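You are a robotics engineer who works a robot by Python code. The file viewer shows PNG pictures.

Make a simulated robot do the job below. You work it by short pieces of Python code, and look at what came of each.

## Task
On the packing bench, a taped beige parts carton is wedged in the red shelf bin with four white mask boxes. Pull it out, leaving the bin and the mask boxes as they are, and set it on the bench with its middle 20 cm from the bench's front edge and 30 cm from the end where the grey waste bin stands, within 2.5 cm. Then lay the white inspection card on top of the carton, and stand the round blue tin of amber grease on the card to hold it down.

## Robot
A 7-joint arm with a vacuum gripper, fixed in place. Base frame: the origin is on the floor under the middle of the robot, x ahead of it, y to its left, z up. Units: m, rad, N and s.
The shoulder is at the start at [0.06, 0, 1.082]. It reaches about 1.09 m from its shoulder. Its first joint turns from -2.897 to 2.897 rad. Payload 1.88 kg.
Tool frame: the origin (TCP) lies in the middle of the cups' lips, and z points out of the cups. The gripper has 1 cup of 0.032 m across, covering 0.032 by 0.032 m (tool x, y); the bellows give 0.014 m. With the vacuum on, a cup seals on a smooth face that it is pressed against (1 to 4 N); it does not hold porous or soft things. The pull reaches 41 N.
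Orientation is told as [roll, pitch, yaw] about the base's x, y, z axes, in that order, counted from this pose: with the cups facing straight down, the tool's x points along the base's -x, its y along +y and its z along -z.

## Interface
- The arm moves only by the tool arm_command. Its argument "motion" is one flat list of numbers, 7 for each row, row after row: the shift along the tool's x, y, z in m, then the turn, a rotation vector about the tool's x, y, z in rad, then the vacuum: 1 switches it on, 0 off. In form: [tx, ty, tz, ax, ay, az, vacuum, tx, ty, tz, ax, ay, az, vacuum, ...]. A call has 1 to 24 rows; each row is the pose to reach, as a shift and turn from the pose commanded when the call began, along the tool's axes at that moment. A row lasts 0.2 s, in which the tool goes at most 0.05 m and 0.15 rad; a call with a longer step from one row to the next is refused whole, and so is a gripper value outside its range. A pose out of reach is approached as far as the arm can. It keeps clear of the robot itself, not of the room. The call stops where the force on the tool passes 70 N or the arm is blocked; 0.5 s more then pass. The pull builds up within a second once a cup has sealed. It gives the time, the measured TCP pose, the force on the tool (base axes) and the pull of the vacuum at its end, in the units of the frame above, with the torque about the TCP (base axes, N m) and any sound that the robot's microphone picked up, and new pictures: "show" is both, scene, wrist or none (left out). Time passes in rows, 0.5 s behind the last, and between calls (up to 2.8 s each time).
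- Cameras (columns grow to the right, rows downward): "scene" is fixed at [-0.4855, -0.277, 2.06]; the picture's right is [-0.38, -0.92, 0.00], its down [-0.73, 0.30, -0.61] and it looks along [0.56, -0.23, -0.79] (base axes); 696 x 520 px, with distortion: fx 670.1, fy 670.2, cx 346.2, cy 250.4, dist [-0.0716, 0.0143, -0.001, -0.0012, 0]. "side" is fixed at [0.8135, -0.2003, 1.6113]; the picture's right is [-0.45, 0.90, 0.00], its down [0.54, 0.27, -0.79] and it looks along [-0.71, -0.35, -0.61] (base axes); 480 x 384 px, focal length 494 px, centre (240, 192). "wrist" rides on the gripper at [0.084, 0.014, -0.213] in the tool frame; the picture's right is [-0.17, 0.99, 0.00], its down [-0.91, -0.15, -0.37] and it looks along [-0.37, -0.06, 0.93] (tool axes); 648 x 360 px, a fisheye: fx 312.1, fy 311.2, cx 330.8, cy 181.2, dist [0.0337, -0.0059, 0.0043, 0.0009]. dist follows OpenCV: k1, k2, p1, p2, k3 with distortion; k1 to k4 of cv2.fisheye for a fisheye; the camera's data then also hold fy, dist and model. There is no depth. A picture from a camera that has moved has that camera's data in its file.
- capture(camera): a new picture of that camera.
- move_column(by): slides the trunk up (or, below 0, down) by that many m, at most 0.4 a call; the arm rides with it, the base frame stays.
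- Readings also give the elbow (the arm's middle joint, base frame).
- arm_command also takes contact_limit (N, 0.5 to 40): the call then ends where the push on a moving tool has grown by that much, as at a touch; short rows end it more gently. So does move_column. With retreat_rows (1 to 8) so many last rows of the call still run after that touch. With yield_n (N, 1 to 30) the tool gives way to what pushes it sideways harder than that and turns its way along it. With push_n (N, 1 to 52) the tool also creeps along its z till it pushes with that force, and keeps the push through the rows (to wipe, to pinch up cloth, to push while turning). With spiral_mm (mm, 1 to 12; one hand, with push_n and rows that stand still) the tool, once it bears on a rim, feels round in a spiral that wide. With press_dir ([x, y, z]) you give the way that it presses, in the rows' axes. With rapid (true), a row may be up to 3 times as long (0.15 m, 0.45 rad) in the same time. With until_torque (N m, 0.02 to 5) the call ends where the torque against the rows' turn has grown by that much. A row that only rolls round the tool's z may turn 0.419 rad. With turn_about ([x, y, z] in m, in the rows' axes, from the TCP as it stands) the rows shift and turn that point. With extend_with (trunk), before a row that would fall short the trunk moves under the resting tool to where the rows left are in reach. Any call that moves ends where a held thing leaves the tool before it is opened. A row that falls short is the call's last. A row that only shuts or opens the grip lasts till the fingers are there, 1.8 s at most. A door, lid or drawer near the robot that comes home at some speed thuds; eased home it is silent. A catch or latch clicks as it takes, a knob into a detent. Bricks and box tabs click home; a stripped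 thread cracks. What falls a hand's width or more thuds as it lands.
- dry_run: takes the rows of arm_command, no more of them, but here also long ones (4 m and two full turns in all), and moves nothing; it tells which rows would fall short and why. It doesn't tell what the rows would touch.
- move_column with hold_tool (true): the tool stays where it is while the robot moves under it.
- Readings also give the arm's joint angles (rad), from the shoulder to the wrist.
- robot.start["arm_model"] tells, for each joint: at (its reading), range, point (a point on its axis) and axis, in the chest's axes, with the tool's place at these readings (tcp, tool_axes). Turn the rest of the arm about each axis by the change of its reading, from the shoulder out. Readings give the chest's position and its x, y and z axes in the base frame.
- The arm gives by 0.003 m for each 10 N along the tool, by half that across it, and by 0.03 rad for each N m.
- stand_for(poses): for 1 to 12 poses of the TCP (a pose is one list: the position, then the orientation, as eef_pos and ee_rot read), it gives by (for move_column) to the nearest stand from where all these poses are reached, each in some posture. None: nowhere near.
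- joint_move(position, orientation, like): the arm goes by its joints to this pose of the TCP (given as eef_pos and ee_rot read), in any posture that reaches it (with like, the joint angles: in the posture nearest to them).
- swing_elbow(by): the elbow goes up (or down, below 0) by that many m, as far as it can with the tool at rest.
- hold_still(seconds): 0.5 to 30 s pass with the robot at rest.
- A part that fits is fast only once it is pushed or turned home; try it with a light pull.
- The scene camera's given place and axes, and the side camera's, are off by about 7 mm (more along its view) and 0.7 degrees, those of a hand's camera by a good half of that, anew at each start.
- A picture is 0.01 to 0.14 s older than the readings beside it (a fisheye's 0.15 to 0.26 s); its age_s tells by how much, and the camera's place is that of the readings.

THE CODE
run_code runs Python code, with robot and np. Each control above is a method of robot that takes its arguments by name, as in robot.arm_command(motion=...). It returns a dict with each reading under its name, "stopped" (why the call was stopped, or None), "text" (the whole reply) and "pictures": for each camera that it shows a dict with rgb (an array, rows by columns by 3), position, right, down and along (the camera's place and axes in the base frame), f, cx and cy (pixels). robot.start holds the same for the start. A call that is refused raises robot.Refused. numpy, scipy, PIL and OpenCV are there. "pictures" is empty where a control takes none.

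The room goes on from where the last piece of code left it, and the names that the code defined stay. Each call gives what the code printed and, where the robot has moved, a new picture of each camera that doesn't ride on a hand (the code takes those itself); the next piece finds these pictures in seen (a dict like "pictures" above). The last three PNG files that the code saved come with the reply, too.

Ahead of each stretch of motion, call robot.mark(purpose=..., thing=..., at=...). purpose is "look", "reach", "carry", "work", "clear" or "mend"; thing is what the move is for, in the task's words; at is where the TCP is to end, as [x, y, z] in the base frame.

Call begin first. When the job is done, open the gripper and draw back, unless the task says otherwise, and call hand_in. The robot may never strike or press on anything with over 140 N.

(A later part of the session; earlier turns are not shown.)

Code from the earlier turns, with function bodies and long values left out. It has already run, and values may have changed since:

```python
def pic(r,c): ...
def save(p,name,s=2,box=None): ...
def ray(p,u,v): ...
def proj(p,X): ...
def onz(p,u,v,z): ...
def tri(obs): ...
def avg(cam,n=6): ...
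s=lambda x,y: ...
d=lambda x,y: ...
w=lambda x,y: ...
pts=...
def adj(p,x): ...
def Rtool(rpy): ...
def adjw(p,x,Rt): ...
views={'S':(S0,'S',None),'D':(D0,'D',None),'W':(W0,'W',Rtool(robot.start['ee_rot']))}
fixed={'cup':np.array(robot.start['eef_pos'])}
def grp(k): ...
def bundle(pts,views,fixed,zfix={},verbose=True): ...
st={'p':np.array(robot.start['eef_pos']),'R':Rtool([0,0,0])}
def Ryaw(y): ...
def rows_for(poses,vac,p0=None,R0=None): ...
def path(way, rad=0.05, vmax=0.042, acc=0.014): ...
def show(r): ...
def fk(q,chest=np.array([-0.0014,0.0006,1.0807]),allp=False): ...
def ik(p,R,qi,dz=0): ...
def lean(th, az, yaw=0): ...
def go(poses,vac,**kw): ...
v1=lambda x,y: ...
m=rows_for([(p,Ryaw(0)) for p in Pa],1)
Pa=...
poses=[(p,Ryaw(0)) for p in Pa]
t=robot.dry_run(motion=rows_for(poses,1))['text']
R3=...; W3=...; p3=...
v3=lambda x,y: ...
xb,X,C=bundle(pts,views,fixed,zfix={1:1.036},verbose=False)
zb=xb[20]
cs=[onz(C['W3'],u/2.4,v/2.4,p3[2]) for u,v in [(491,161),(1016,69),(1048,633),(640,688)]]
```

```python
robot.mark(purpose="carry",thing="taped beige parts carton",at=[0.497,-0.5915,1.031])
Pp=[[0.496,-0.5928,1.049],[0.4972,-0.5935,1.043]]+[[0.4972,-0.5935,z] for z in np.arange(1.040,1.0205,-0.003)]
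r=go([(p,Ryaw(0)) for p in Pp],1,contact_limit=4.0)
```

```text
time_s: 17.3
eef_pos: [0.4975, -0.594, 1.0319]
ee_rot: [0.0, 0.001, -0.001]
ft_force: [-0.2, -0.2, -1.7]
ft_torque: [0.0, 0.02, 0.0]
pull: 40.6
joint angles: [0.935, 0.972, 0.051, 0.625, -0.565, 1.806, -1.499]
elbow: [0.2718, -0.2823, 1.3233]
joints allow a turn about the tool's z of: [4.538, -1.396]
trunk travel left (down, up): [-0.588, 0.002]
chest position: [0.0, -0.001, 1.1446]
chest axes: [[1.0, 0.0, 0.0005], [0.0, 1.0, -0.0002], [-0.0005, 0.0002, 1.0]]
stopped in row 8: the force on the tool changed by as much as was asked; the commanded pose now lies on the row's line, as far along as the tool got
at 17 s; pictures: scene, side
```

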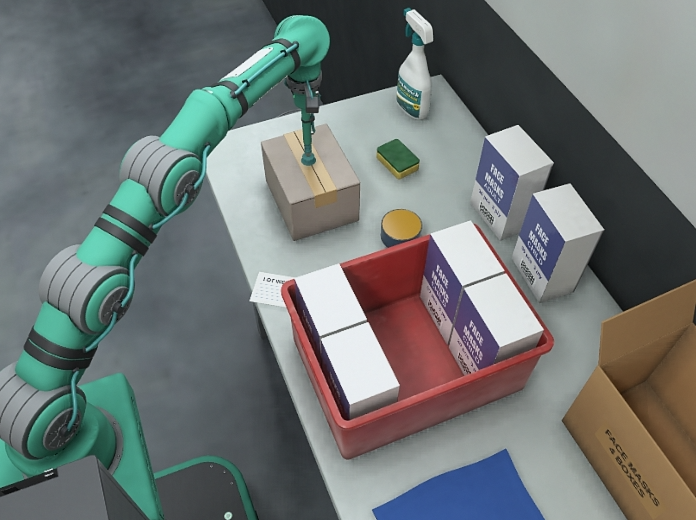

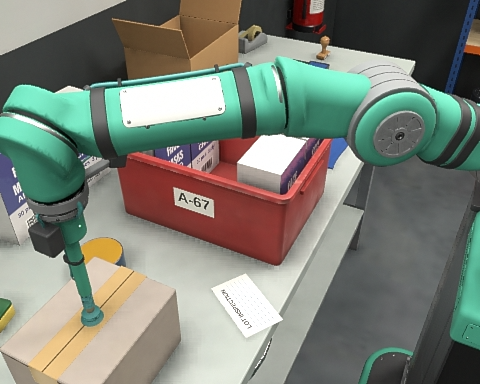

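```python
st['p']=np.array([0.4972,-0.5935,1.032]); st['R']=Ryaw(0)
robot.mark(purpose="clear",thing="taped beige parts carton",at=[0.497,-0.594,1.075])
r=go([([0.4972,-0.5935,1.0312],Ryaw(0))]*2,0)
if r['pull']<1.5:
    card=np.mean([X[k] for k in ['cardA','cardB','cardC','cardD']],0); print(card)
    yawp=np.radians(-50)
    Pp,fr=path([st['p'],[0.4972,-0.5935,1.082],[card[0],card[1],1.082],[card[0],card[1],0.925]],rad=[0.035,0.09],vmax=0.04,acc=0.011)
    u=np.clip((fr-0.08)/0.72,0,1); u=0.5*u+0.5*(3*u*u-2*u**3)
    poses=[(p,Ryaw(yawp*a)) for p,a in zip(Pp,u)]
    print(len(poses),np.diff(u*yawp).min())
    t=robot.dry_run(motion=rows_for(poses,0))['text']; print(t)
    if t.startswith('every row'):
        robot.mark(purpose="reach",thing="white inspection card",at=[card[0],card[1],0.903])
        r=go(poses,0)
        W4=avg('wrist',3); R4=Rtool(r['ee_rot']); p4=np.array(r['eef_pos']); save(W4,'w.png',2.4)
```

```text
time_s: 18.8
eef_pos: [0.4968, -0.5938, 1.0294]
ee_rot: [0.002, 0.001, -0.001]
ft_force: [-0.4, -0.4, 0.7]
ft_torque: [0.02, -0.02, 0.01]
pull: 0.1
joint angles: [0.935, 0.958, 0.059, 0.637, -0.559, 1.792, -1.496]
elbow: [0.2669, -0.2821, 1.3289]
joints allow a turn about the tool's z of: [4.538, -1.396]
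trunk travel left (down, up): [-0.588, 0.002]
chest position: [0.0005, -0.0001, 1.1448]
chest axes: [[1.0, 0.0, -0.0005], [0.0, 1.0, 0.0008], [0.0005, -0.0008, 1.0]]
[ 0.2793 -0.4536  0.9025]
14 -0.13351546758240534
every row is in reach
time_s: 22.8
eef_pos: [0.2798, -0.4539, 0.9228]
ee_rot: [0.005, -0.001, -0.869]
ft_force: [-0.3, 0.3, -0.3]
ft_torque: [0.01, 0.01, 0.0]
pull: 0.0
joint angles: [1.122, 0.161, 0.597, 1.559, -0.251, 0.965, -0.513]
elbow: [0.1437, -0.1764, 1.4621]
joints allow a turn about the tool's z of: [3.491, -2.443]
trunk travel left (down, up): [-0.588, 0.002]
chest position: [-0.0001, -0.0004, 1.1469]
chest axes: [[1.0, 0.0, 0.0], [0.0, 1.0, 0.0005], [0.0, -0.0005, 1.0]]
at 23 s; pictures: scene, side, w.png
```

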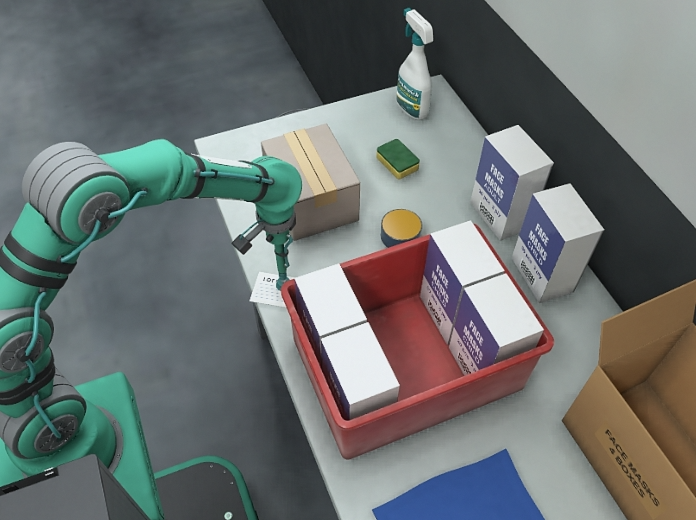

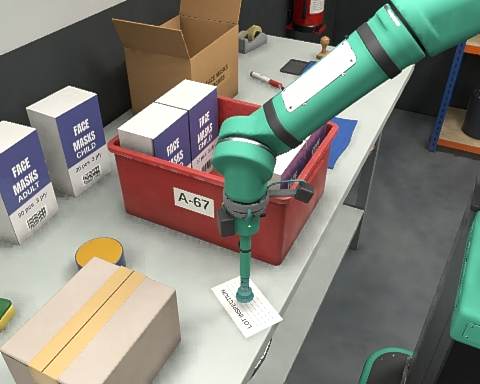

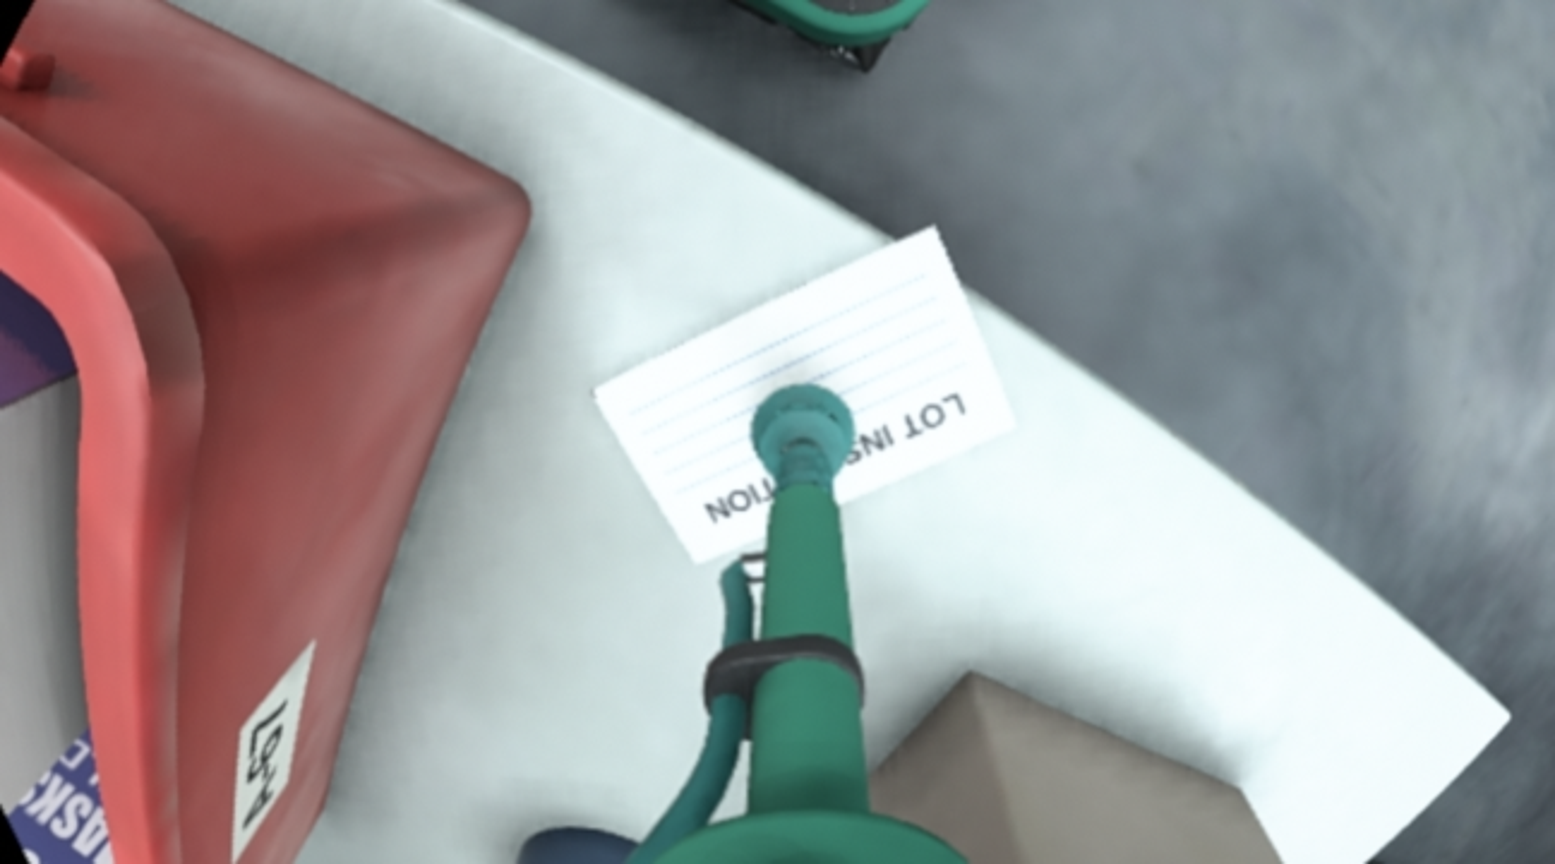

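```python
v4=lambda x,y:('W4',x/2.4,y/2.4)
views['W4']=(W4,'W',R4)
pts['cardA'].append(v4(696,565)); pts['cardB'].append(v4(591,391)); pts['cardC'].append(v4(935,224)); pts['cardD'].append(v4(1017,427)); pts['bench_front+'].append(v4(1511,715))
xb,X,C=bundle(pts,views,fixed,zfix={1:1.036},verbose=False)
print(xb[:18].reshape(3,6),xb[18:21]); zb=xb[20]
for k in ['bench_front+','tin','cardA','cardB','cardC','cardD']: print(k,X[k],[tuple(np.round(proj(C[c],X[k])[0]-[u,v],1).tolist()) for c,u,v in pts[k]])
card2=np.mean([X[k] for k in ['cardA','cardB','cardC','cardD']],0); print(card2)
if np.linalg.norm(card2[:2]-p4[:2])<0.005:
    robot.mark(purpose="reach",thing="white inspection card",at=[card[0],card[1],0.903])
    Pp=[[card[0],card[1],z] for z in [0.919,0.913]+list(np.arange(0.910,0.8905,-0.003))]
    r=go([(p,Ryaw(yawp)) for p in Pp],1,contact_limit=3.0)
```

```text
[[-0.0054  0.0055  0.0094 -0.0032  0.006   0.0058]
 [-0.001  -0.0037  0.0009  0.0027 -0.0026 -0.0029]
 [ 0.0025 -0.0011 -0.0041  0.0078  0.0008 -0.0018]] [1.1145 1.035  0.9019]
bench_front+ [ 0.7981 -0.3932  0.901 ] [(0.2, -0.1), (0.4, -0.4), (0.4, 1.1)]
tin [ 0.3242 -0.7434  0.9402] [(0.1, 0.3), (0.2, 0.2), (-0.3, 0.5)]
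cardA [ 0.2778 -0.5281  0.9019] [(-0.3, -0.1), (0.3, 0.2), (-0.1, -0.1)]
cardB [ 0.2142 -0.4858  0.902 ] [(0.1, 0.3), (-0.1, -0.0), (-0.1, -0.0)]
cardC [ 0.2838 -0.3788  0.9022] [(-0.2, 0.2), (0.2, -0.3), (-0.5, 0.3), (-0.1, 0.2)]
cardD [ 0.3475 -0.421   0.9021] [(-0.7, -0.1), (0.6, 0.7), (-0.1, -0.1), (-0.3, -0.4)]
[ 0.2808 -0.4534  0.902 ]
time_s: 24.8
eef_pos: [0.2778, -0.4537, 0.9036]
ee_rot: [0.005, 0.0, -0.869]
ft_force: [-0.6, -0.1, 0.4]
ft_torque: [-0.01, 0.0, 0.02]
pull: 10.9
joint angles: [1.122, 0.183, 0.62, 1.555, -0.237, 0.916, -0.499]
elbow: [0.1508, -0.1857, 1.4477]
joints allow a turn about the tool's z of: [3.491, -2.443]
trunk travel left (down, up): [-0.59, 0.0]
chest position: [-0.0003, -0.0001, 1.1469]
chest axes: [[1.0, 0.0, 0.0002], [0.0, 1.0, 0.0002], [-0.0002, -0.0002, 1.0]]
stopped in row 7: the force on the tool changed by as much as was asked; the commanded pose now lies on the row's line, as far along as the tool got
at 25 s; pictures: scene, side
```

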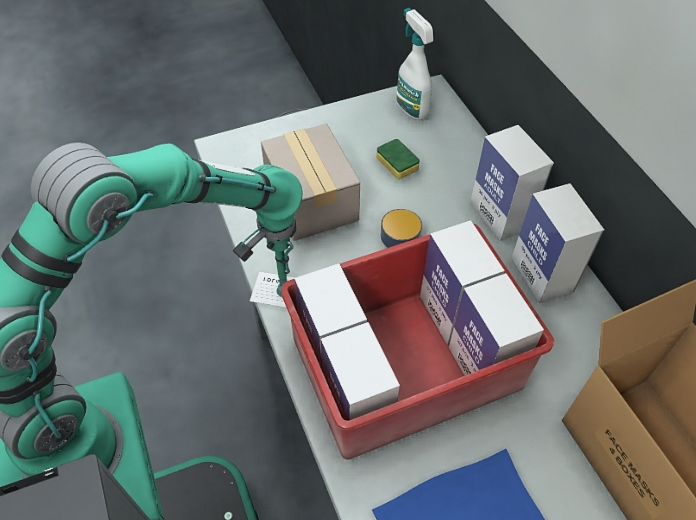

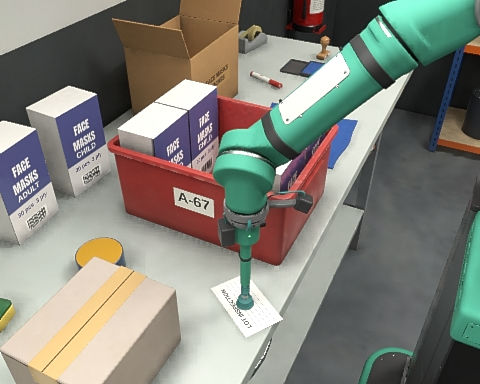

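```python
st['p']=np.array([card[0],card[1],0.9036]); st['R']=Ryaw(yawp)
e=(X['cardC']-X['cardB']+X['cardD']-X['cardA']); ang=np.arctan2(e[1],e[0]); yawq=yawp+(np.pi/2-ang); print(np.degrees([ang,yawq]))
ct=np.array([0.4945,-0.5950])
Pp,fr=path([st['p'],[card[0]+0.004,card[1]-0.003,1.08],[ct[0],ct[1],1.08],[ct[0],ct[1],1.05]],rad=[0.05,0.025],vmax=0.03,acc=0.007)
u=np.clip((fr-0.28)/0.62,0,1); u=3*u*u-2*u**3
poses=[(p,Ryaw(yawp+(yawq-yawp)*a)) for p,a in zip(Pp,u)]
print(len(poses))
t=robot.dry_run(motion=rows_for(poses,1))['text']; print(t)
if t.startswith('every row'):
    robot.mark(purpose="carry",thing="white inspection card",at=[ct[0],ct[1],1.033])
    r=go(poses,1)
    W5=avg('wrist',3); R5=Rtool(r['ee_rot']); p5=np.array(r['eef_pos']); save(W5,'w.png',2.4)
```

```text
[ 56.9486 -16.9486]
18
every row is in reach
time_s: 28.9
eef_pos: [0.4953, -0.594, 1.0483]
ee_rot: [0.006, -0.001, -0.3]
ft_force: [-0.2, 0.0, 0.2]
ft_torque: [0.0, -0.06, -0.01]
pull: 11.2
joint angles: [0.941, 0.972, 0.03, 0.614, -0.581, 1.848, -1.225]
elbow: [0.2677, -0.2832, 1.3323]
joints allow a turn about the tool's z of: [4.363, -1.745]
trunk travel left (down, up): [-0.59, 0.0]
chest position: [0.0001, -0.0004, 1.147]
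chest axes: [[1.0, 0.0, -0.0002], [0.0, 1.0, 0.0005], [0.0002, -0.0005, 1.0]]
at 29 s; pictures: scene, side, w.png
```

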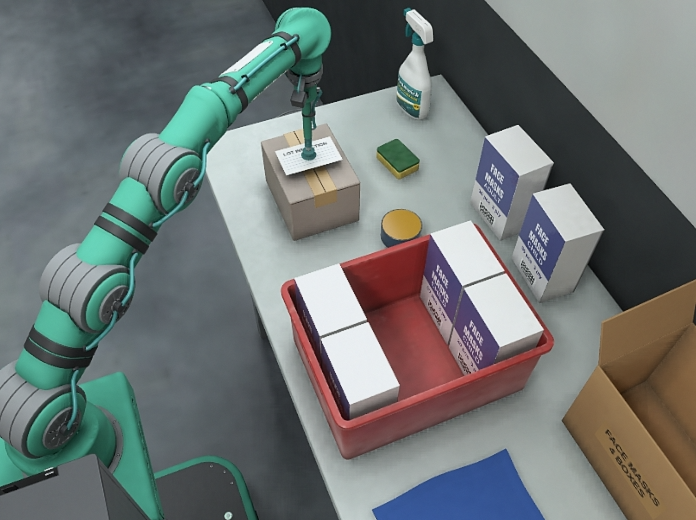

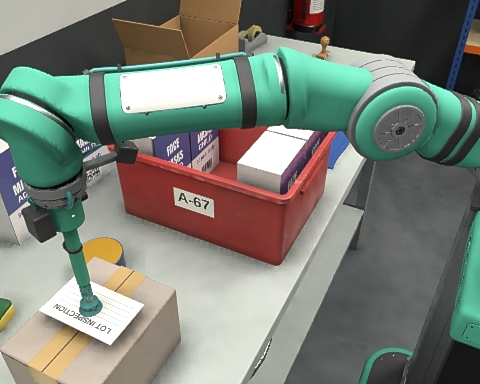

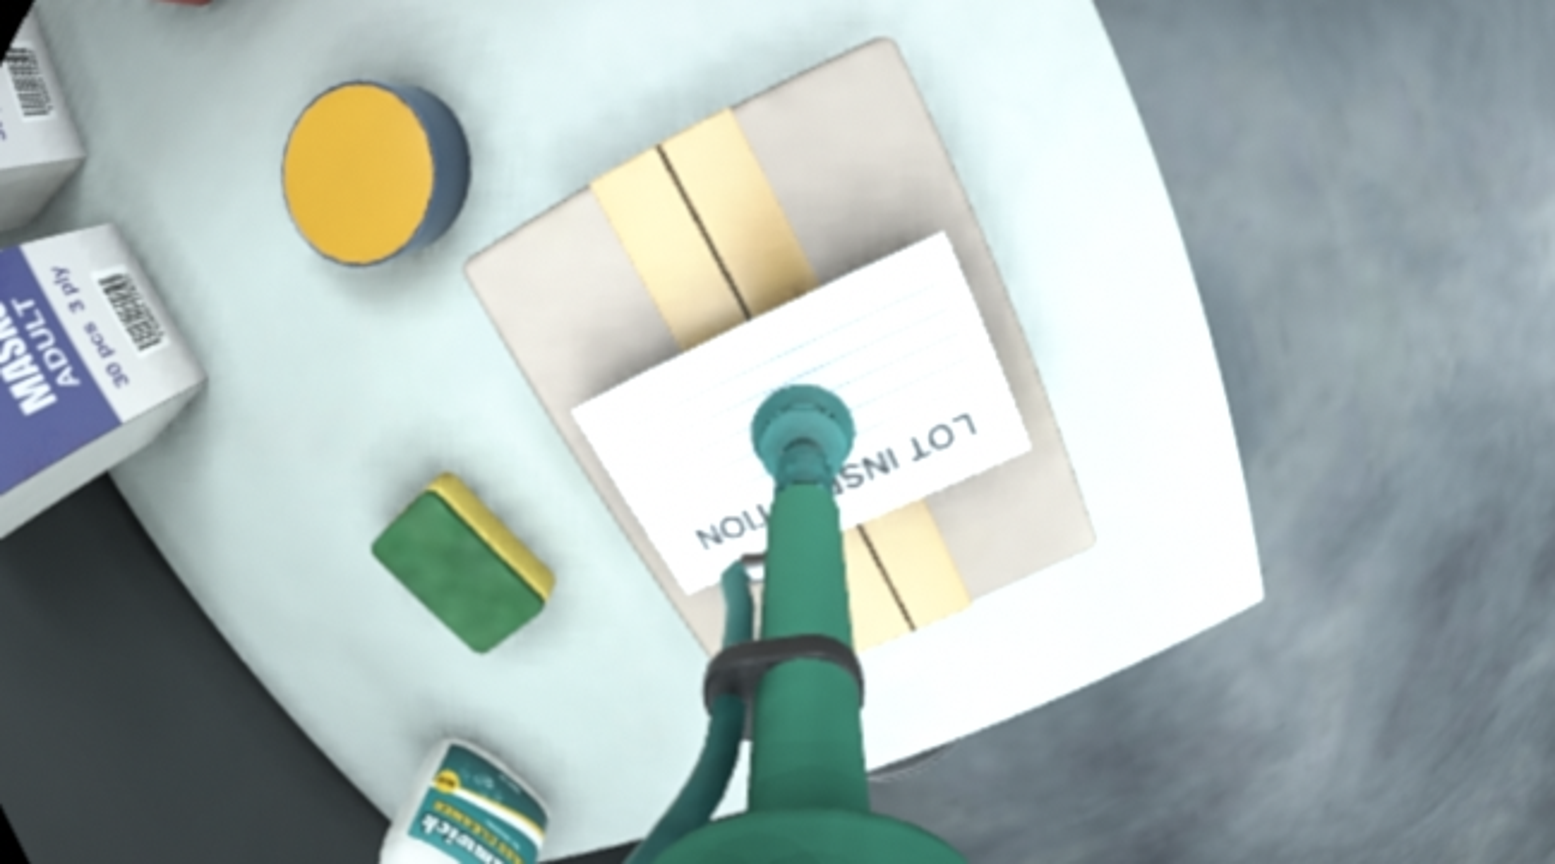

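```python
robot.mark(purpose="carry",thing="white inspection card",at=[ct[0],ct[1],1.033])
Pp=[[ct[0],ct[1],z] for z in [1.045]+list(np.arange(1.041,1.0205,-0.003))]
r=go([(p,Ryaw(yawq)) for p in Pp],1,contact_limit=2.5)
views['W5']=(W5,'W',R5)
v5=lambda x,y:('W5',x/2.4,y/2.4)
pts['tin'].append(v5(359,173.5)); pts['bench_front+'].append(v5(1265,598))
xb,X,C=bundle(pts,views,fixed,zfix={1:1.036,2:0.903},verbose=False); zb=xb[20]
for k in ['bench_front+','tin']: print(k,X[k],[tuple(np.round(proj(C[c],X[k])[0]-[u,v],1).tolist()) for c,u,v in pts[k]])
print([onz(C['W5'],u/2.4,v/2.4,1.032) for u,v in [(462,264),(891,34),(1098,544),(657,145),(915,631)]])
print([onz(C['W5'],u/2.4,v/2.4,X['tin'][2]) for u,v in [(282,175),(436,172),(358,80),(360,267)]])
```

```text
time_s: 30.8
eef_pos: [0.4939, -0.5956, 1.0318]
ee_rot: [0.004, -0.001, -0.3]
ft_force: [0.1, 0.6, 0.0]
ft_torque: [-0.01, -0.02, 0.01]
pull: 10.8
joint angles: [0.941, 0.955, 0.059, 0.644, -0.553, 1.789, -1.197]
elbow: [0.2677, -0.2832, 1.3323]
joints allow a turn about the tool's z of: [4.363, -1.745]
trunk travel left (down, up): [-0.59, 0.0]
chest position: [0.0001, -0.0004, 1.1469]
chest axes: [[1.0, 0.0, -0.0002], [0.0, 1.0, 0.0005], [0.0002, -0.0005, 1.0]]
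stopped in row 7: the force on the tool changed by as much as was asked; the commanded pose now lies on the row's line, as far along as the tool got
bench_front+ [ 0.7969 -0.393   0.9018] [(0.4, -0.1), (0.6, -0.5), (0.3, 1.2), (0.2, 0.1)]
tin [ 0.3233 -0.7411  0.941 ] [(-0.5, 0.6), (1.0, 0.1), (-0.0, 0.1), (-0.5, 0.8)]
[array([ 0.3956, -0.6716,  1.032 ]), array([ 0.3966, -0.5163,  1.032 ]), array([ 0.592 , -0.5173,  1.032 ]), array([ 0.3951, -0.5951,  1.032 ]), array([ 0.5949, -0.5957,  1.032 ])]
[array([ 0.2976, -0.7794,  0.941 ]), array([ 0.3449, -0.7045,  0.941 ]), array([ 0.2847, -0.7174,  0.941 ]), array([ 0.3607, -0.765 ,  0.941 ])]
at 31 s; pictures: scene, side
```

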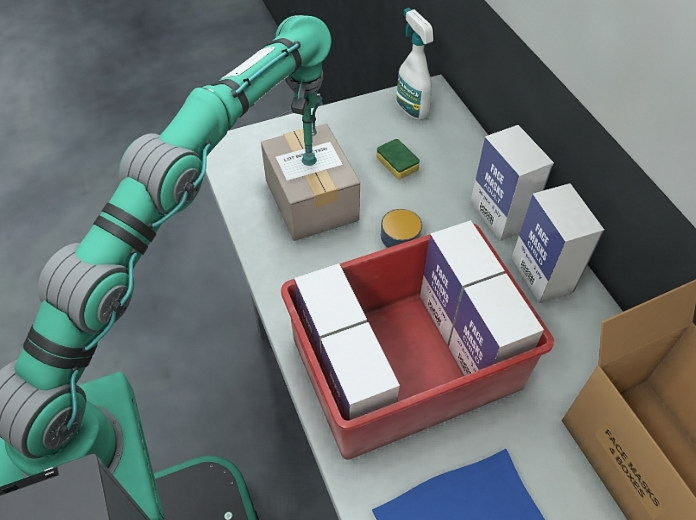

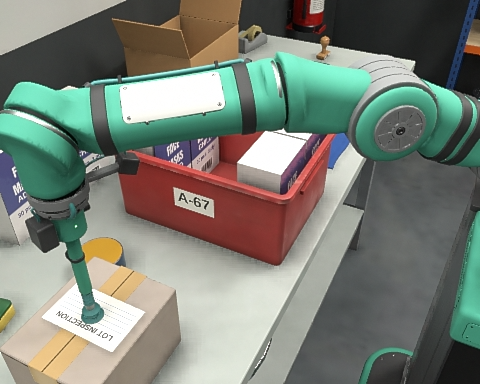

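```python
st['p']=np.array([ct[0],ct[1],1.0322]); st['R']=Ryaw(yawq)
tin=np.array([0.3228,-0.7412,0.941]); az=np.arctan2(tin[1],tin[0]-0.06); TH=np.radians(4.5); yawt=np.radians(-28)
Pp,fr=path([st['p'],[ct[0],ct[1],1.08],[0.318,-0.715,1.075],[tin[0],tin[1],0.985],[tin[0],tin[1],0.96]],rad=[0.03,0.06,0.012],vmax=0.036,acc=0.009)
u=np.clip((fr-0.08)/0.5,0,1); u=3*u*u-2*u**3
poses=[(p,lean(TH*a,az,yawq+(yawt-yawq)*a)) for p,a in zip(Pp,u)]
Rt=poses[-1][1]
extra=[([tin[0],tin[1],0.932],Rt),([tin[0],tin[1],0.97],Rt),([0.315,-0.70,1.095],Rt),([ct[0],ct[1],1.105],Rt),([ct[0],ct[1],1.06],Rt)]
print(len(poses),Pp)
t=robot.dry_run(motion=rows_for(poses+extra,0))['text']; print(t)
if t.startswith('every row'):
    robot.mark(purpose="clear",thing="white inspection card",at=[ct[0],ct[1],1.075])
    r=go([(st['p'],st['R'])]*2,0)
    if r['pull']<1.0:
        robot.mark(purpose="reach",thing="round blue tin of amber grease",at=list(tin))
        r=go(poses,0)
        W6=avg('wrist',3); R6=Rtool(r['ee_rot']); p6=np.array(r['eef_pos']); save(W6,'w.png',2.4)
```

```text
13 [[ 0.4945 -0.595   1.041 ]
 [ 0.4939 -0.5954  1.0585]
 [ 0.4807 -0.6044  1.0777]
 [ 0.4518 -0.6241  1.0788]
 [ 0.4227 -0.6438  1.078 ]
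 [ 0.3936 -0.6636  1.0771]
 [ 0.3646 -0.6833  1.0763]
 [ 0.3374 -0.704   1.069 ]
 [ 0.3213 -0.7226  1.0451]
 [ 0.3214 -0.7334  1.0117]
 [ 0.3226 -0.7401  0.9863]
 [ 0.3228 -0.7412  0.9688]
 [ 0.3228 -0.7412  0.96  ]]
every row is in reach
time_s: 32.5
eef_pos: [0.4953, -0.5927, 1.0326]
ee_rot: [0.006, -0.001, -0.3]
ft_force: [-0.2, -0.2, 1.0]
mean force: [-0.03, -0.11, 0.35]
ft_torque: [-0.04, -0.02, 0.01]
pull: 0.1
joint angles: [0.941, 0.948, 0.065, 0.651, -0.552, 1.784, -1.196]
elbow: [0.2627, -0.2846, 1.3336]
joints allow a turn about the tool's z of: [4.363, -1.745]
trunk travel left (down, up): [-0.59, 0.0]
chest position: [0.0004, -0.0007, 1.1469]
chest axes: [[1.0, 0.0, -0.0004], [0.0, 1.0, 0.0008], [0.0004, -0.0008, 1.0]]
time_s: 35.5
eef_pos: [0.3219, -0.7422, 0.9598]
ee_rot: [-0.05, -0.06, -0.486]
ft_force: [0.5, -0.1, 0.2]
ft_torque: [0.01, 0.02, -0.02]
pull: 0.2
joint angles: [1.232, 1.127, 0.044, 0.518, -0.49, 1.642, -1.237]
elbow: [0.1832, -0.3574, 1.2712]
joints allow a turn about the tool's z of: [4.363, -1.745]
trunk travel left (down, up): [-0.59, 0.0]
chest position: [0.0007, -0.0009, 1.147]
chest axes: [[1.0, -0.0001, -0.0001], [0.0001, 1.0, 0.0011], [0.0001, -0.0011, 1.0]]
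at 36 s; pictures: scene, side, w.png
```

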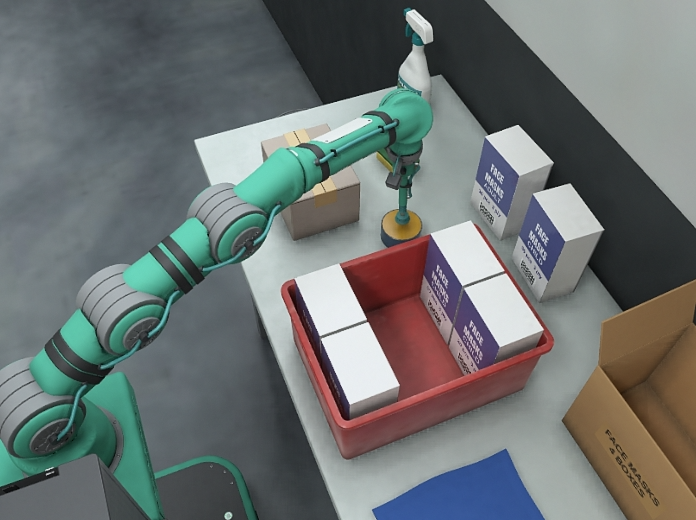

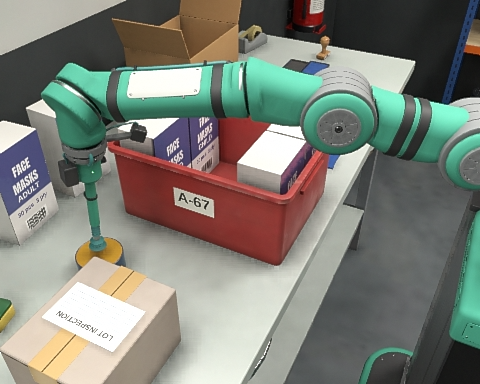

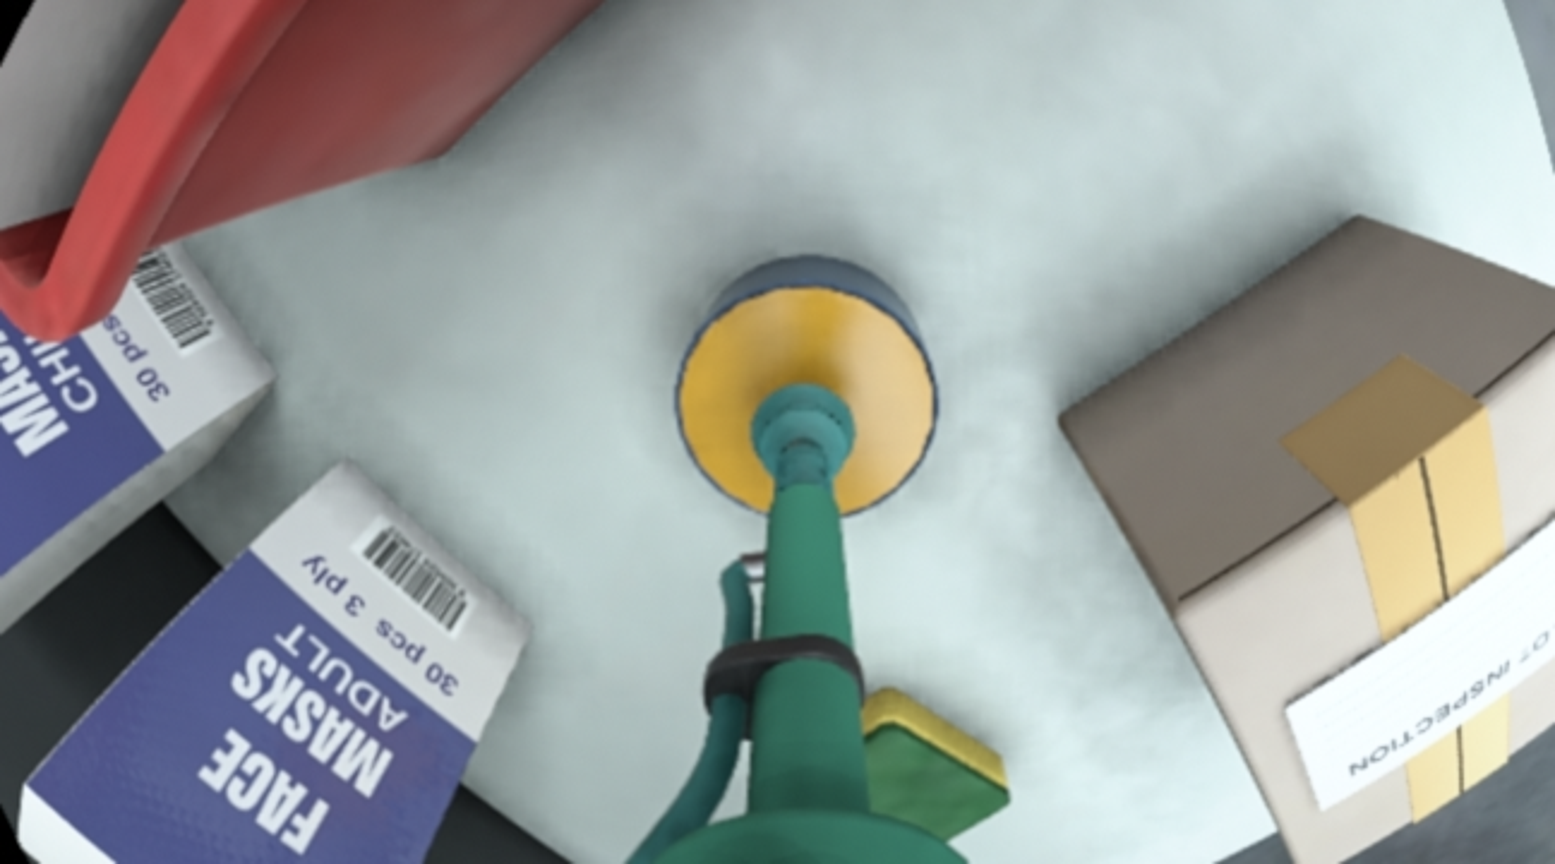

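```python
C6=adjw(W6,xb[12:18],R6)
print([onz(C6,u/2.4,v/2.4,0.941) for u,v in [(675,400),(938,403),(806,286),(806,402)]])
robot.mark(purpose="reach",thing="round blue tin of amber grease",at=list(tin))
Pp=[[tin[0],tin[1],z] for z in [0.954,0.949]+list(np.arange(0.946,0.9275,-0.003))]
r=go([(p,Rt) for p in Pp],1,contact_limit=3.5)
```

```text
[array([ 0.2934, -0.7757,  0.941 ]), array([ 0.347 , -0.7043,  0.941 ]), array([ 0.2885, -0.7158,  0.941 ]), array([ 0.3205, -0.7401,  0.941 ])]
time_s: 37.5
eef_pos: [0.3214, -0.7391, 0.9413]
ee_rot: [-0.047, -0.055, -0.487]
ft_force: [-0.3, 0.8, 0.0]
ft_torque: [0.17, 0.05, 0.02]
pull: 41.0
joint angles: [1.23, 1.129, 0.066, 0.531, -0.475, 1.6, -1.222]
elbow: [0.1858, -0.3567, 1.2685]
joints allow a turn about the tool's z of: [4.189, -1.745]
trunk travel left (down, up): [-0.59, 0.0]
chest position: [-0.0003, 0.0012, 1.1477]
chest axes: [[1.0, 0.0, 0.0007], [0.0, 1.0, -0.0005], [-0.0007, 0.0005, 1.0]]
stopped in row 7: the force on the tool changed by as much as was asked; the commanded pose now lies on the row's line, as far along as the tool got
at 38 s; pictures: scene, side
```

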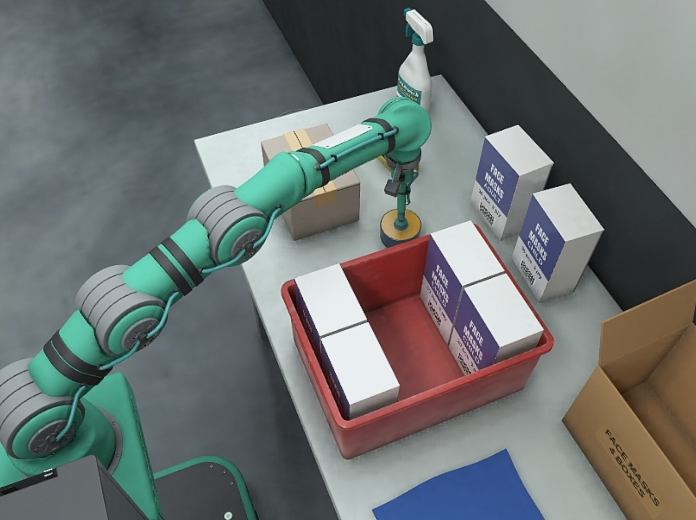

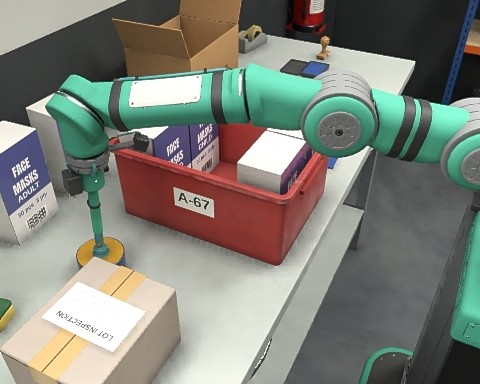

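```python
st['p']=np.array([tin[0],tin[1],0.9413]); st['R']=Rt
Pp,fr=path([st['p'],[tin[0],tin[1]+0.002,0.98],[0.315,-0.69,1.108],[ct[0],ct[1],1.106],[ct[0],ct[1],1.086]],rad=[0.018,0.04,0.018],vmax=0.028,acc=0.006)
u=np.clip((fr-0.3)/0.7,0,1); u=3*u*u-2*u**3
poses=[(p,lean(TH*(1-a),az,yawt)) for p,a in zip(Pp,u)]
print(len(poses)); print(np.c_[Pp,np.degrees(TH*(1-u))])
t=robot.dry_run(motion=rows_for(poses,1))['text']; print(t)
if t.startswith('every row'):
    robot.mark(purpose="carry",thing="round blue tin of amber grease",at=[ct[0],ct[1],1.07])
    r=go(poses,1)
    W7=avg('wrist',3); R7=Rtool(r['ee_rot']); p7=np.array(r['eef_pos']); save(W7,'w.png',2.4)
    D7=avg('side',4); save(D7,'d.png',7,(0,230,200,384))
```

```text
18
[[ 0.3228 -0.7409  0.947   4.5   ]
 [ 0.3228 -0.7403  0.9583  4.5   ]
 [ 0.3227 -0.7387  0.9753  4.5   ]
 [ 0.3218 -0.7326  0.9971  4.5   ]
 [ 0.3202 -0.7231  1.0219  4.5   ]
 [ 0.3187 -0.7136  1.0466  4.5   ]
 [ 0.3172 -0.7041  1.0713  4.4065]
 [ 0.3214 -0.6923  1.0943  4.092 ]
 [ 0.339  -0.6778  1.1066  3.6079]
 [ 0.3622 -0.665   1.1075  3.008 ]
 [ 0.3857 -0.6526  1.1072  2.3464]
 [ 0.4091 -0.6402  1.107   1.6771]
 [ 0.4326 -0.6278  1.1067  1.0541]
 [ 0.456  -0.6154  1.1064  0.5313]
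 [ 0.4761 -0.6047  1.1062  0.204 ]
 [ 0.4903 -0.5972  1.1018  0.0534]
 [ 0.4943 -0.5951  1.0917  0.0061]
 [ 0.4945 -0.595   1.086   0.    ]]
every row is in reach
time_s: 42.2
eef_pos: [0.4938, -0.5941, 1.0866]
ee_rot: [0.003, -0.003, -0.489]
ft_force: [0.7, -1.0, -2.5]
ft_torque: [0.02, -0.01, -0.01]
pull: 40.7
joint angles: [0.941, 1.03, -0.052, 0.525, -0.661, 2.005, -1.119]
elbow: [0.2669, -0.2871, 1.3264]
joints allow a turn about the tool's z of: [4.189, -1.745]
trunk travel left (down, up): [-0.59, 0.0]
chest position: [0.0, 0.0009, 1.1477]
chest axes: [[1.0, 0.0, 0.0005], [0.0, 1.0, -0.0002], [-0.0005, 0.0002, 1.0]]
at 42 s; pictures: scene, side, w.png, d.png
```

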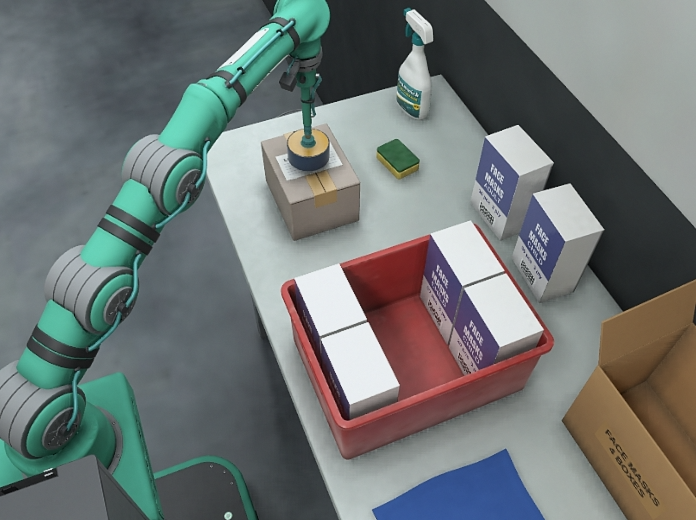

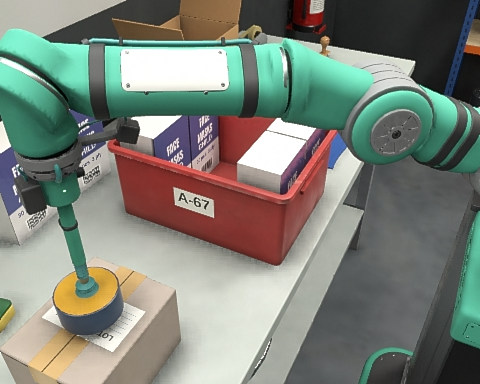

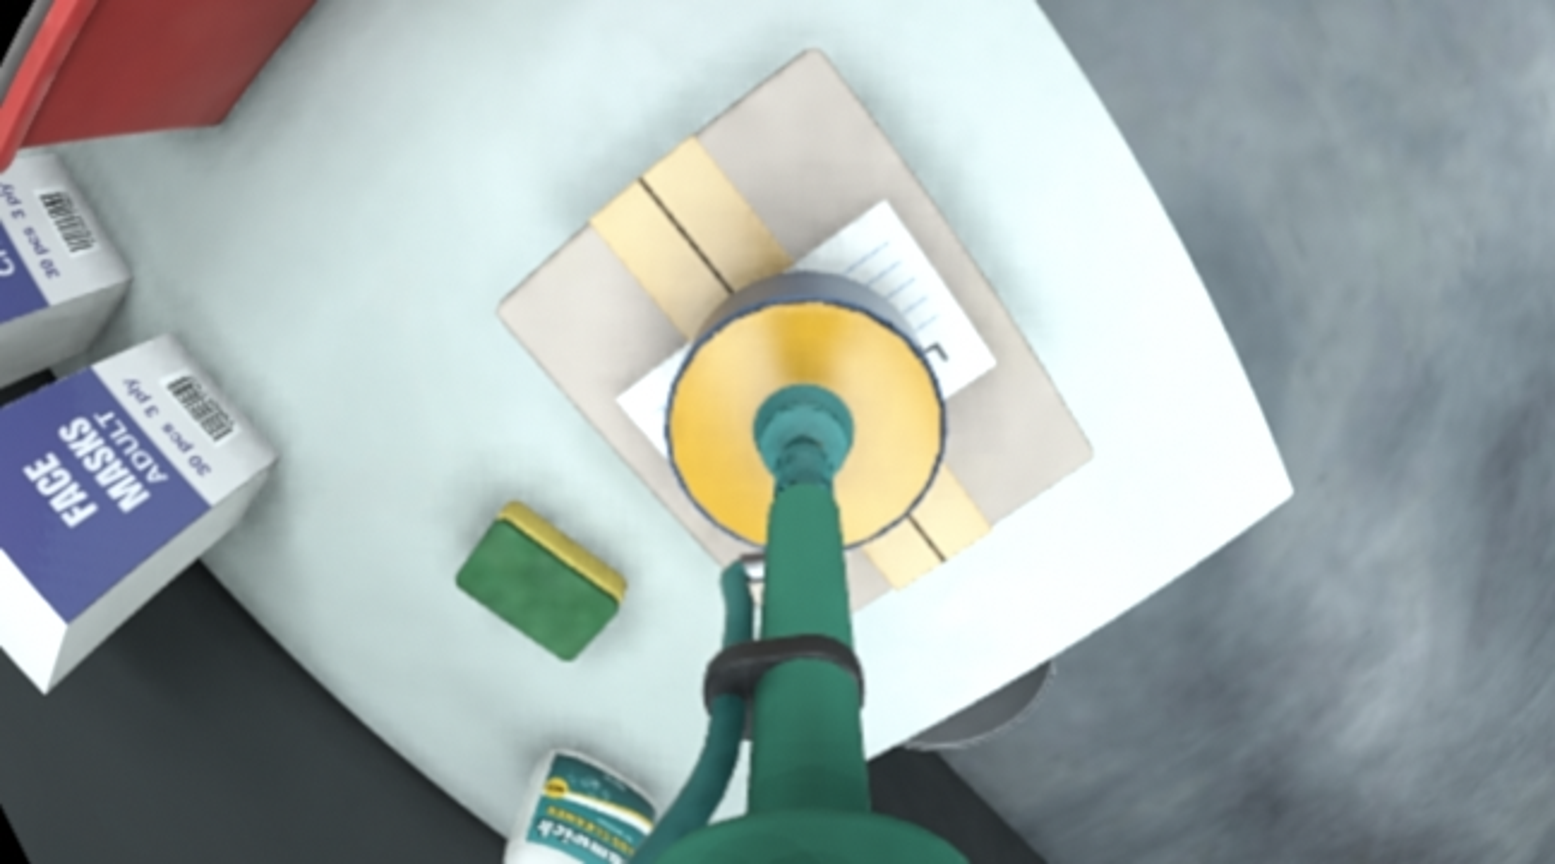

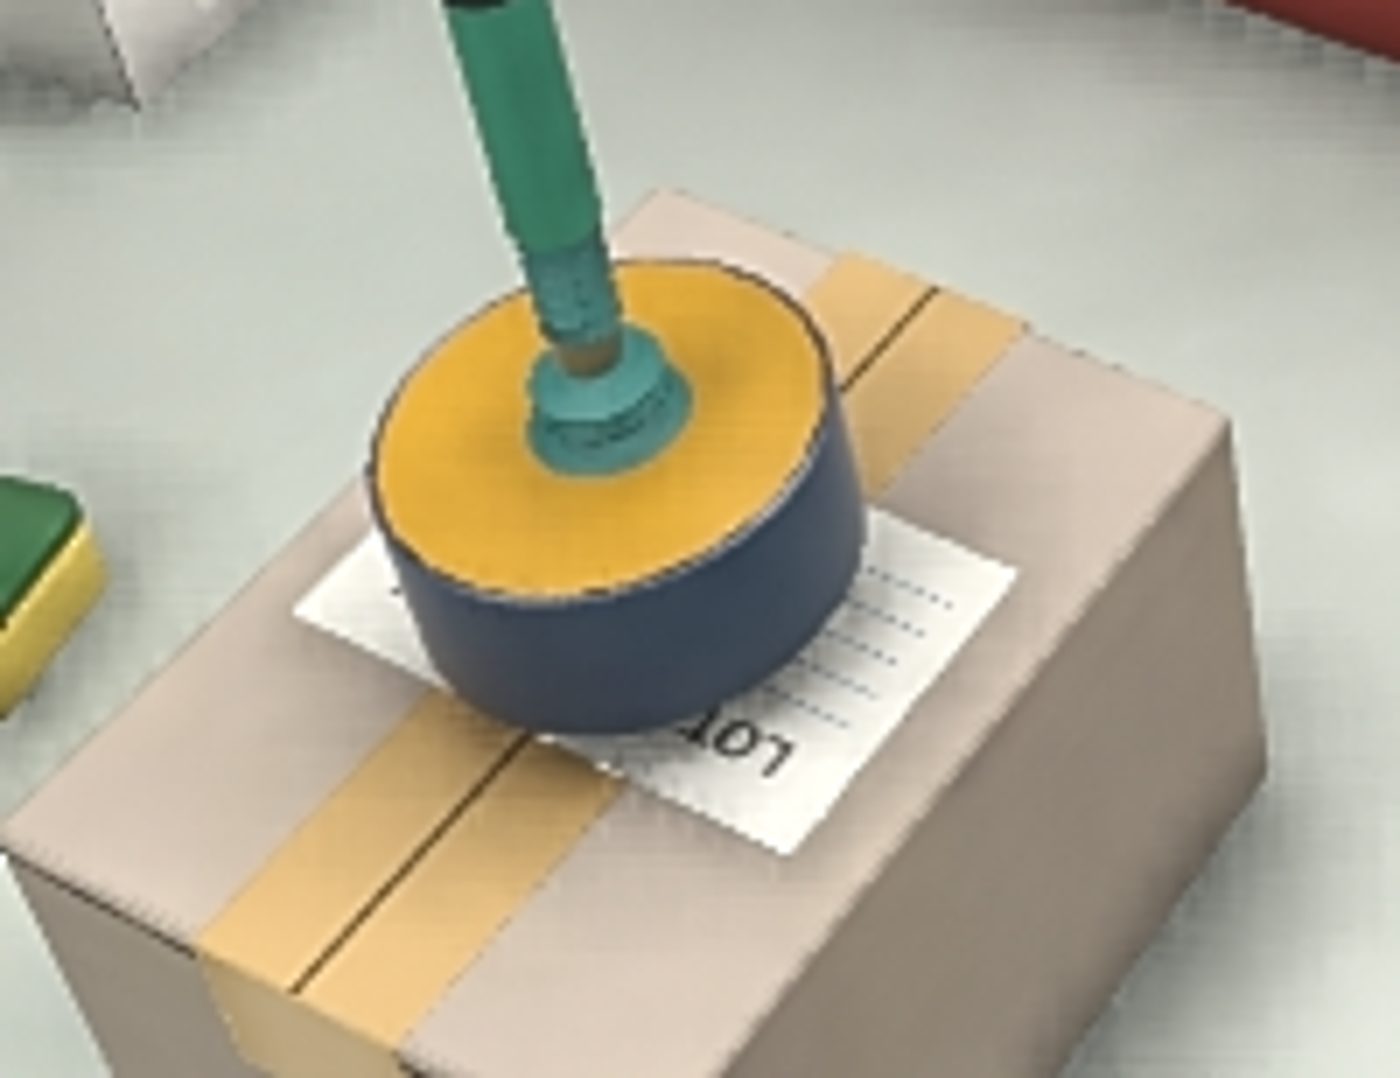

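```python
C7=adjw(W7,xb[12:18],R7)
cd=[onz(C7,u/2.4,v/2.4,1.032) for u,v in [(615,401),(887,199),(997,363)]]; cdc=(cd[0]+cd[2])/2
tc=[onz(C7,u/2.4,v/2.4,p7[2]) for u,v in [(666,425),(946,425)]]; tcc=np.mean(tc,0)
print(cdc,tcc)
sh=np.clip((cdc-tcc)[:2],-0.005,0.005); tg=ct+sh; print(tg)
robot.mark(purpose="carry",thing="round blue tin of amber grease",at=[tg[0],tg[1],1.07])
Pp=[[*(ct+0.6*sh),1.082]]+[[tg[0],tg[1],z] for z in np.arange(1.078,1.0585,-0.003)]
r=go([(p,Ryaw(yawt)) for p in Pp],1,contact_limit=3.5)
```

```text
[ 0.4945 -0.5939  1.032 ] [ 0.4917 -0.5917  1.0866]
[ 0.4972 -0.5972]
time_s: 43.9
eef_pos: [0.4958, -0.5967, 1.074]
ee_rot: [0.003, -0.003, -0.487]
ft_force: [-0.3, -0.9, -1.5]
ft_torque: [-0.07, -0.04, -0.02]
pull: 40.7
joint angles: [0.939, 1.04, -0.042, 0.525, -0.648, 1.976, -1.101]
elbow: [0.2705, -0.2901, 1.322]
joints allow a turn about the tool's z of: [4.189, -1.92]
trunk travel left (down, up): [-0.59, 0.0]
chest position: [-0.0001, 0.0009, 1.1477]
chest axes: [[1.0, 0.0, 0.0005], [0.0, 1.0, -0.0003], [-0.0005, 0.0003, 1.0]]
stopped in row 6: the force on the tool changed by as much as was asked; the commanded pose now lies on the row's line, as far along as the tool got
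at 44 s; pictures: scene, side
```

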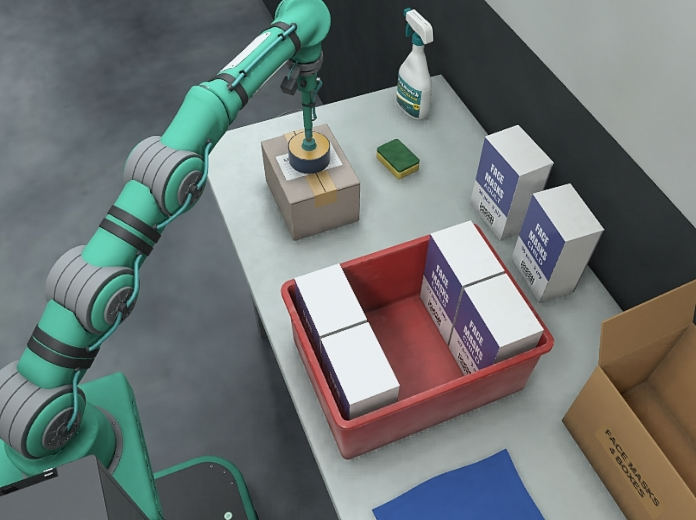

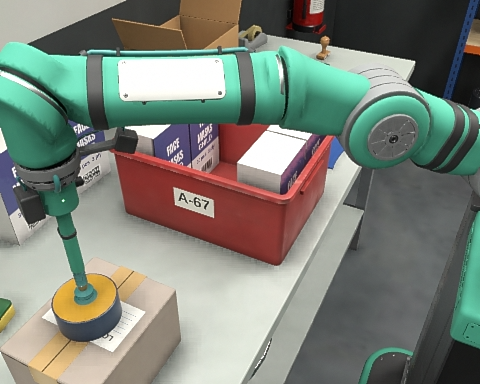

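```python
st['p']=np.array([tg[0],tg[1],1.074]); st['R']=Ryaw(yawt)
q=[tg[0],tg[1],1.0715]
robot.mark(purpose="carry",thing="round blue tin of amber grease",at=q)
r=go([(q,st['R'])]*4,[1,1,0,0])
if r['pull']<1.0:
    Pp,fr=path([st['p'],[tg[0]-0.002,tg[1]+0.003,1.098],[0.39,-0.44,1.21]],rad=0.012,vmax=0.036,acc=0.008)
    poses=[(p,Ryaw(yawt)) for p in Pp]; print(Pp[:4])
    t=robot.dry_run(motion=rows_for(poses,0))['text']; print(t)
    if t.startswith('every row'):
        robot.mark(purpose="clear",thing="round blue tin of amber grease",at=[0.39,-0.44,1.21])
        r=go(poses,0)
        W8=avg('wrist',3); R8=Rtool(r['ee_rot']); save(W8,'w.png',2.4)
        S8=avg('scene',4); save(S8,'s.png',3.5,(180,60,600,460))
```

```text
time_s: 45.7
eef_pos: [0.4964, -0.5955, 1.0711]
ee_rot: [0.001, 0.003, -0.49]
ft_force: [-0.1, 0.3, 0.6]
mean force: [-0.05, 0.01, 0.64]
ft_torque: [0.0, 0.01, 0.03]
pull: 0.0
joint angles: [0.937, 1.03, -0.035, 0.538, -0.648, 1.97, -1.096]
elbow: [0.2741, -0.2871, 1.3256]
joints allow a turn about the tool's z of: [4.189, -1.92]
trunk travel left (down, up): [-0.59, 0.0]
chest position: [0.0003, -0.0006, 1.1472]
chest axes: [[1.0, 0.0, -0.0005], [0.0, 1.0, 0.0008], [0.0005, -0.0008, 1.0]]
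[[ 0.4967 -0.5963  1.0787]
 [ 0.4951 -0.594   1.0929]
 [ 0.4864 -0.5812  1.1074]
 [ 0.4723 -0.5607  1.1223]]
every row is in reach
time_s: 48.5
eef_pos: [0.3899, -0.4387, 1.2098]
ee_rot: [0.0, 0.004, -0.486]
ft_force: [-0.4, -0.4, -0.3]
ft_torque: [-0.02, -0.01, 0.02]
pull: 0.0
joint angles: [0.925, 0.253, 0.154, 1.241, -0.569, 1.81, -1.004]
elbow: [0.1597, -0.1315, 1.5063]
joints allow a turn about the tool's z of: [4.014, -1.92]
trunk travel left (down, up): [-0.59, 0.0]
chest position: [-0.0, -0.0002, 1.1472]
chest axes: [[1.0, 0.0, -0.0002], [0.0, 1.0, 0.0004], [0.0002, -0.0004, 1.0]]
at 48 s; pictures: scene, side, w.png, s.png
```

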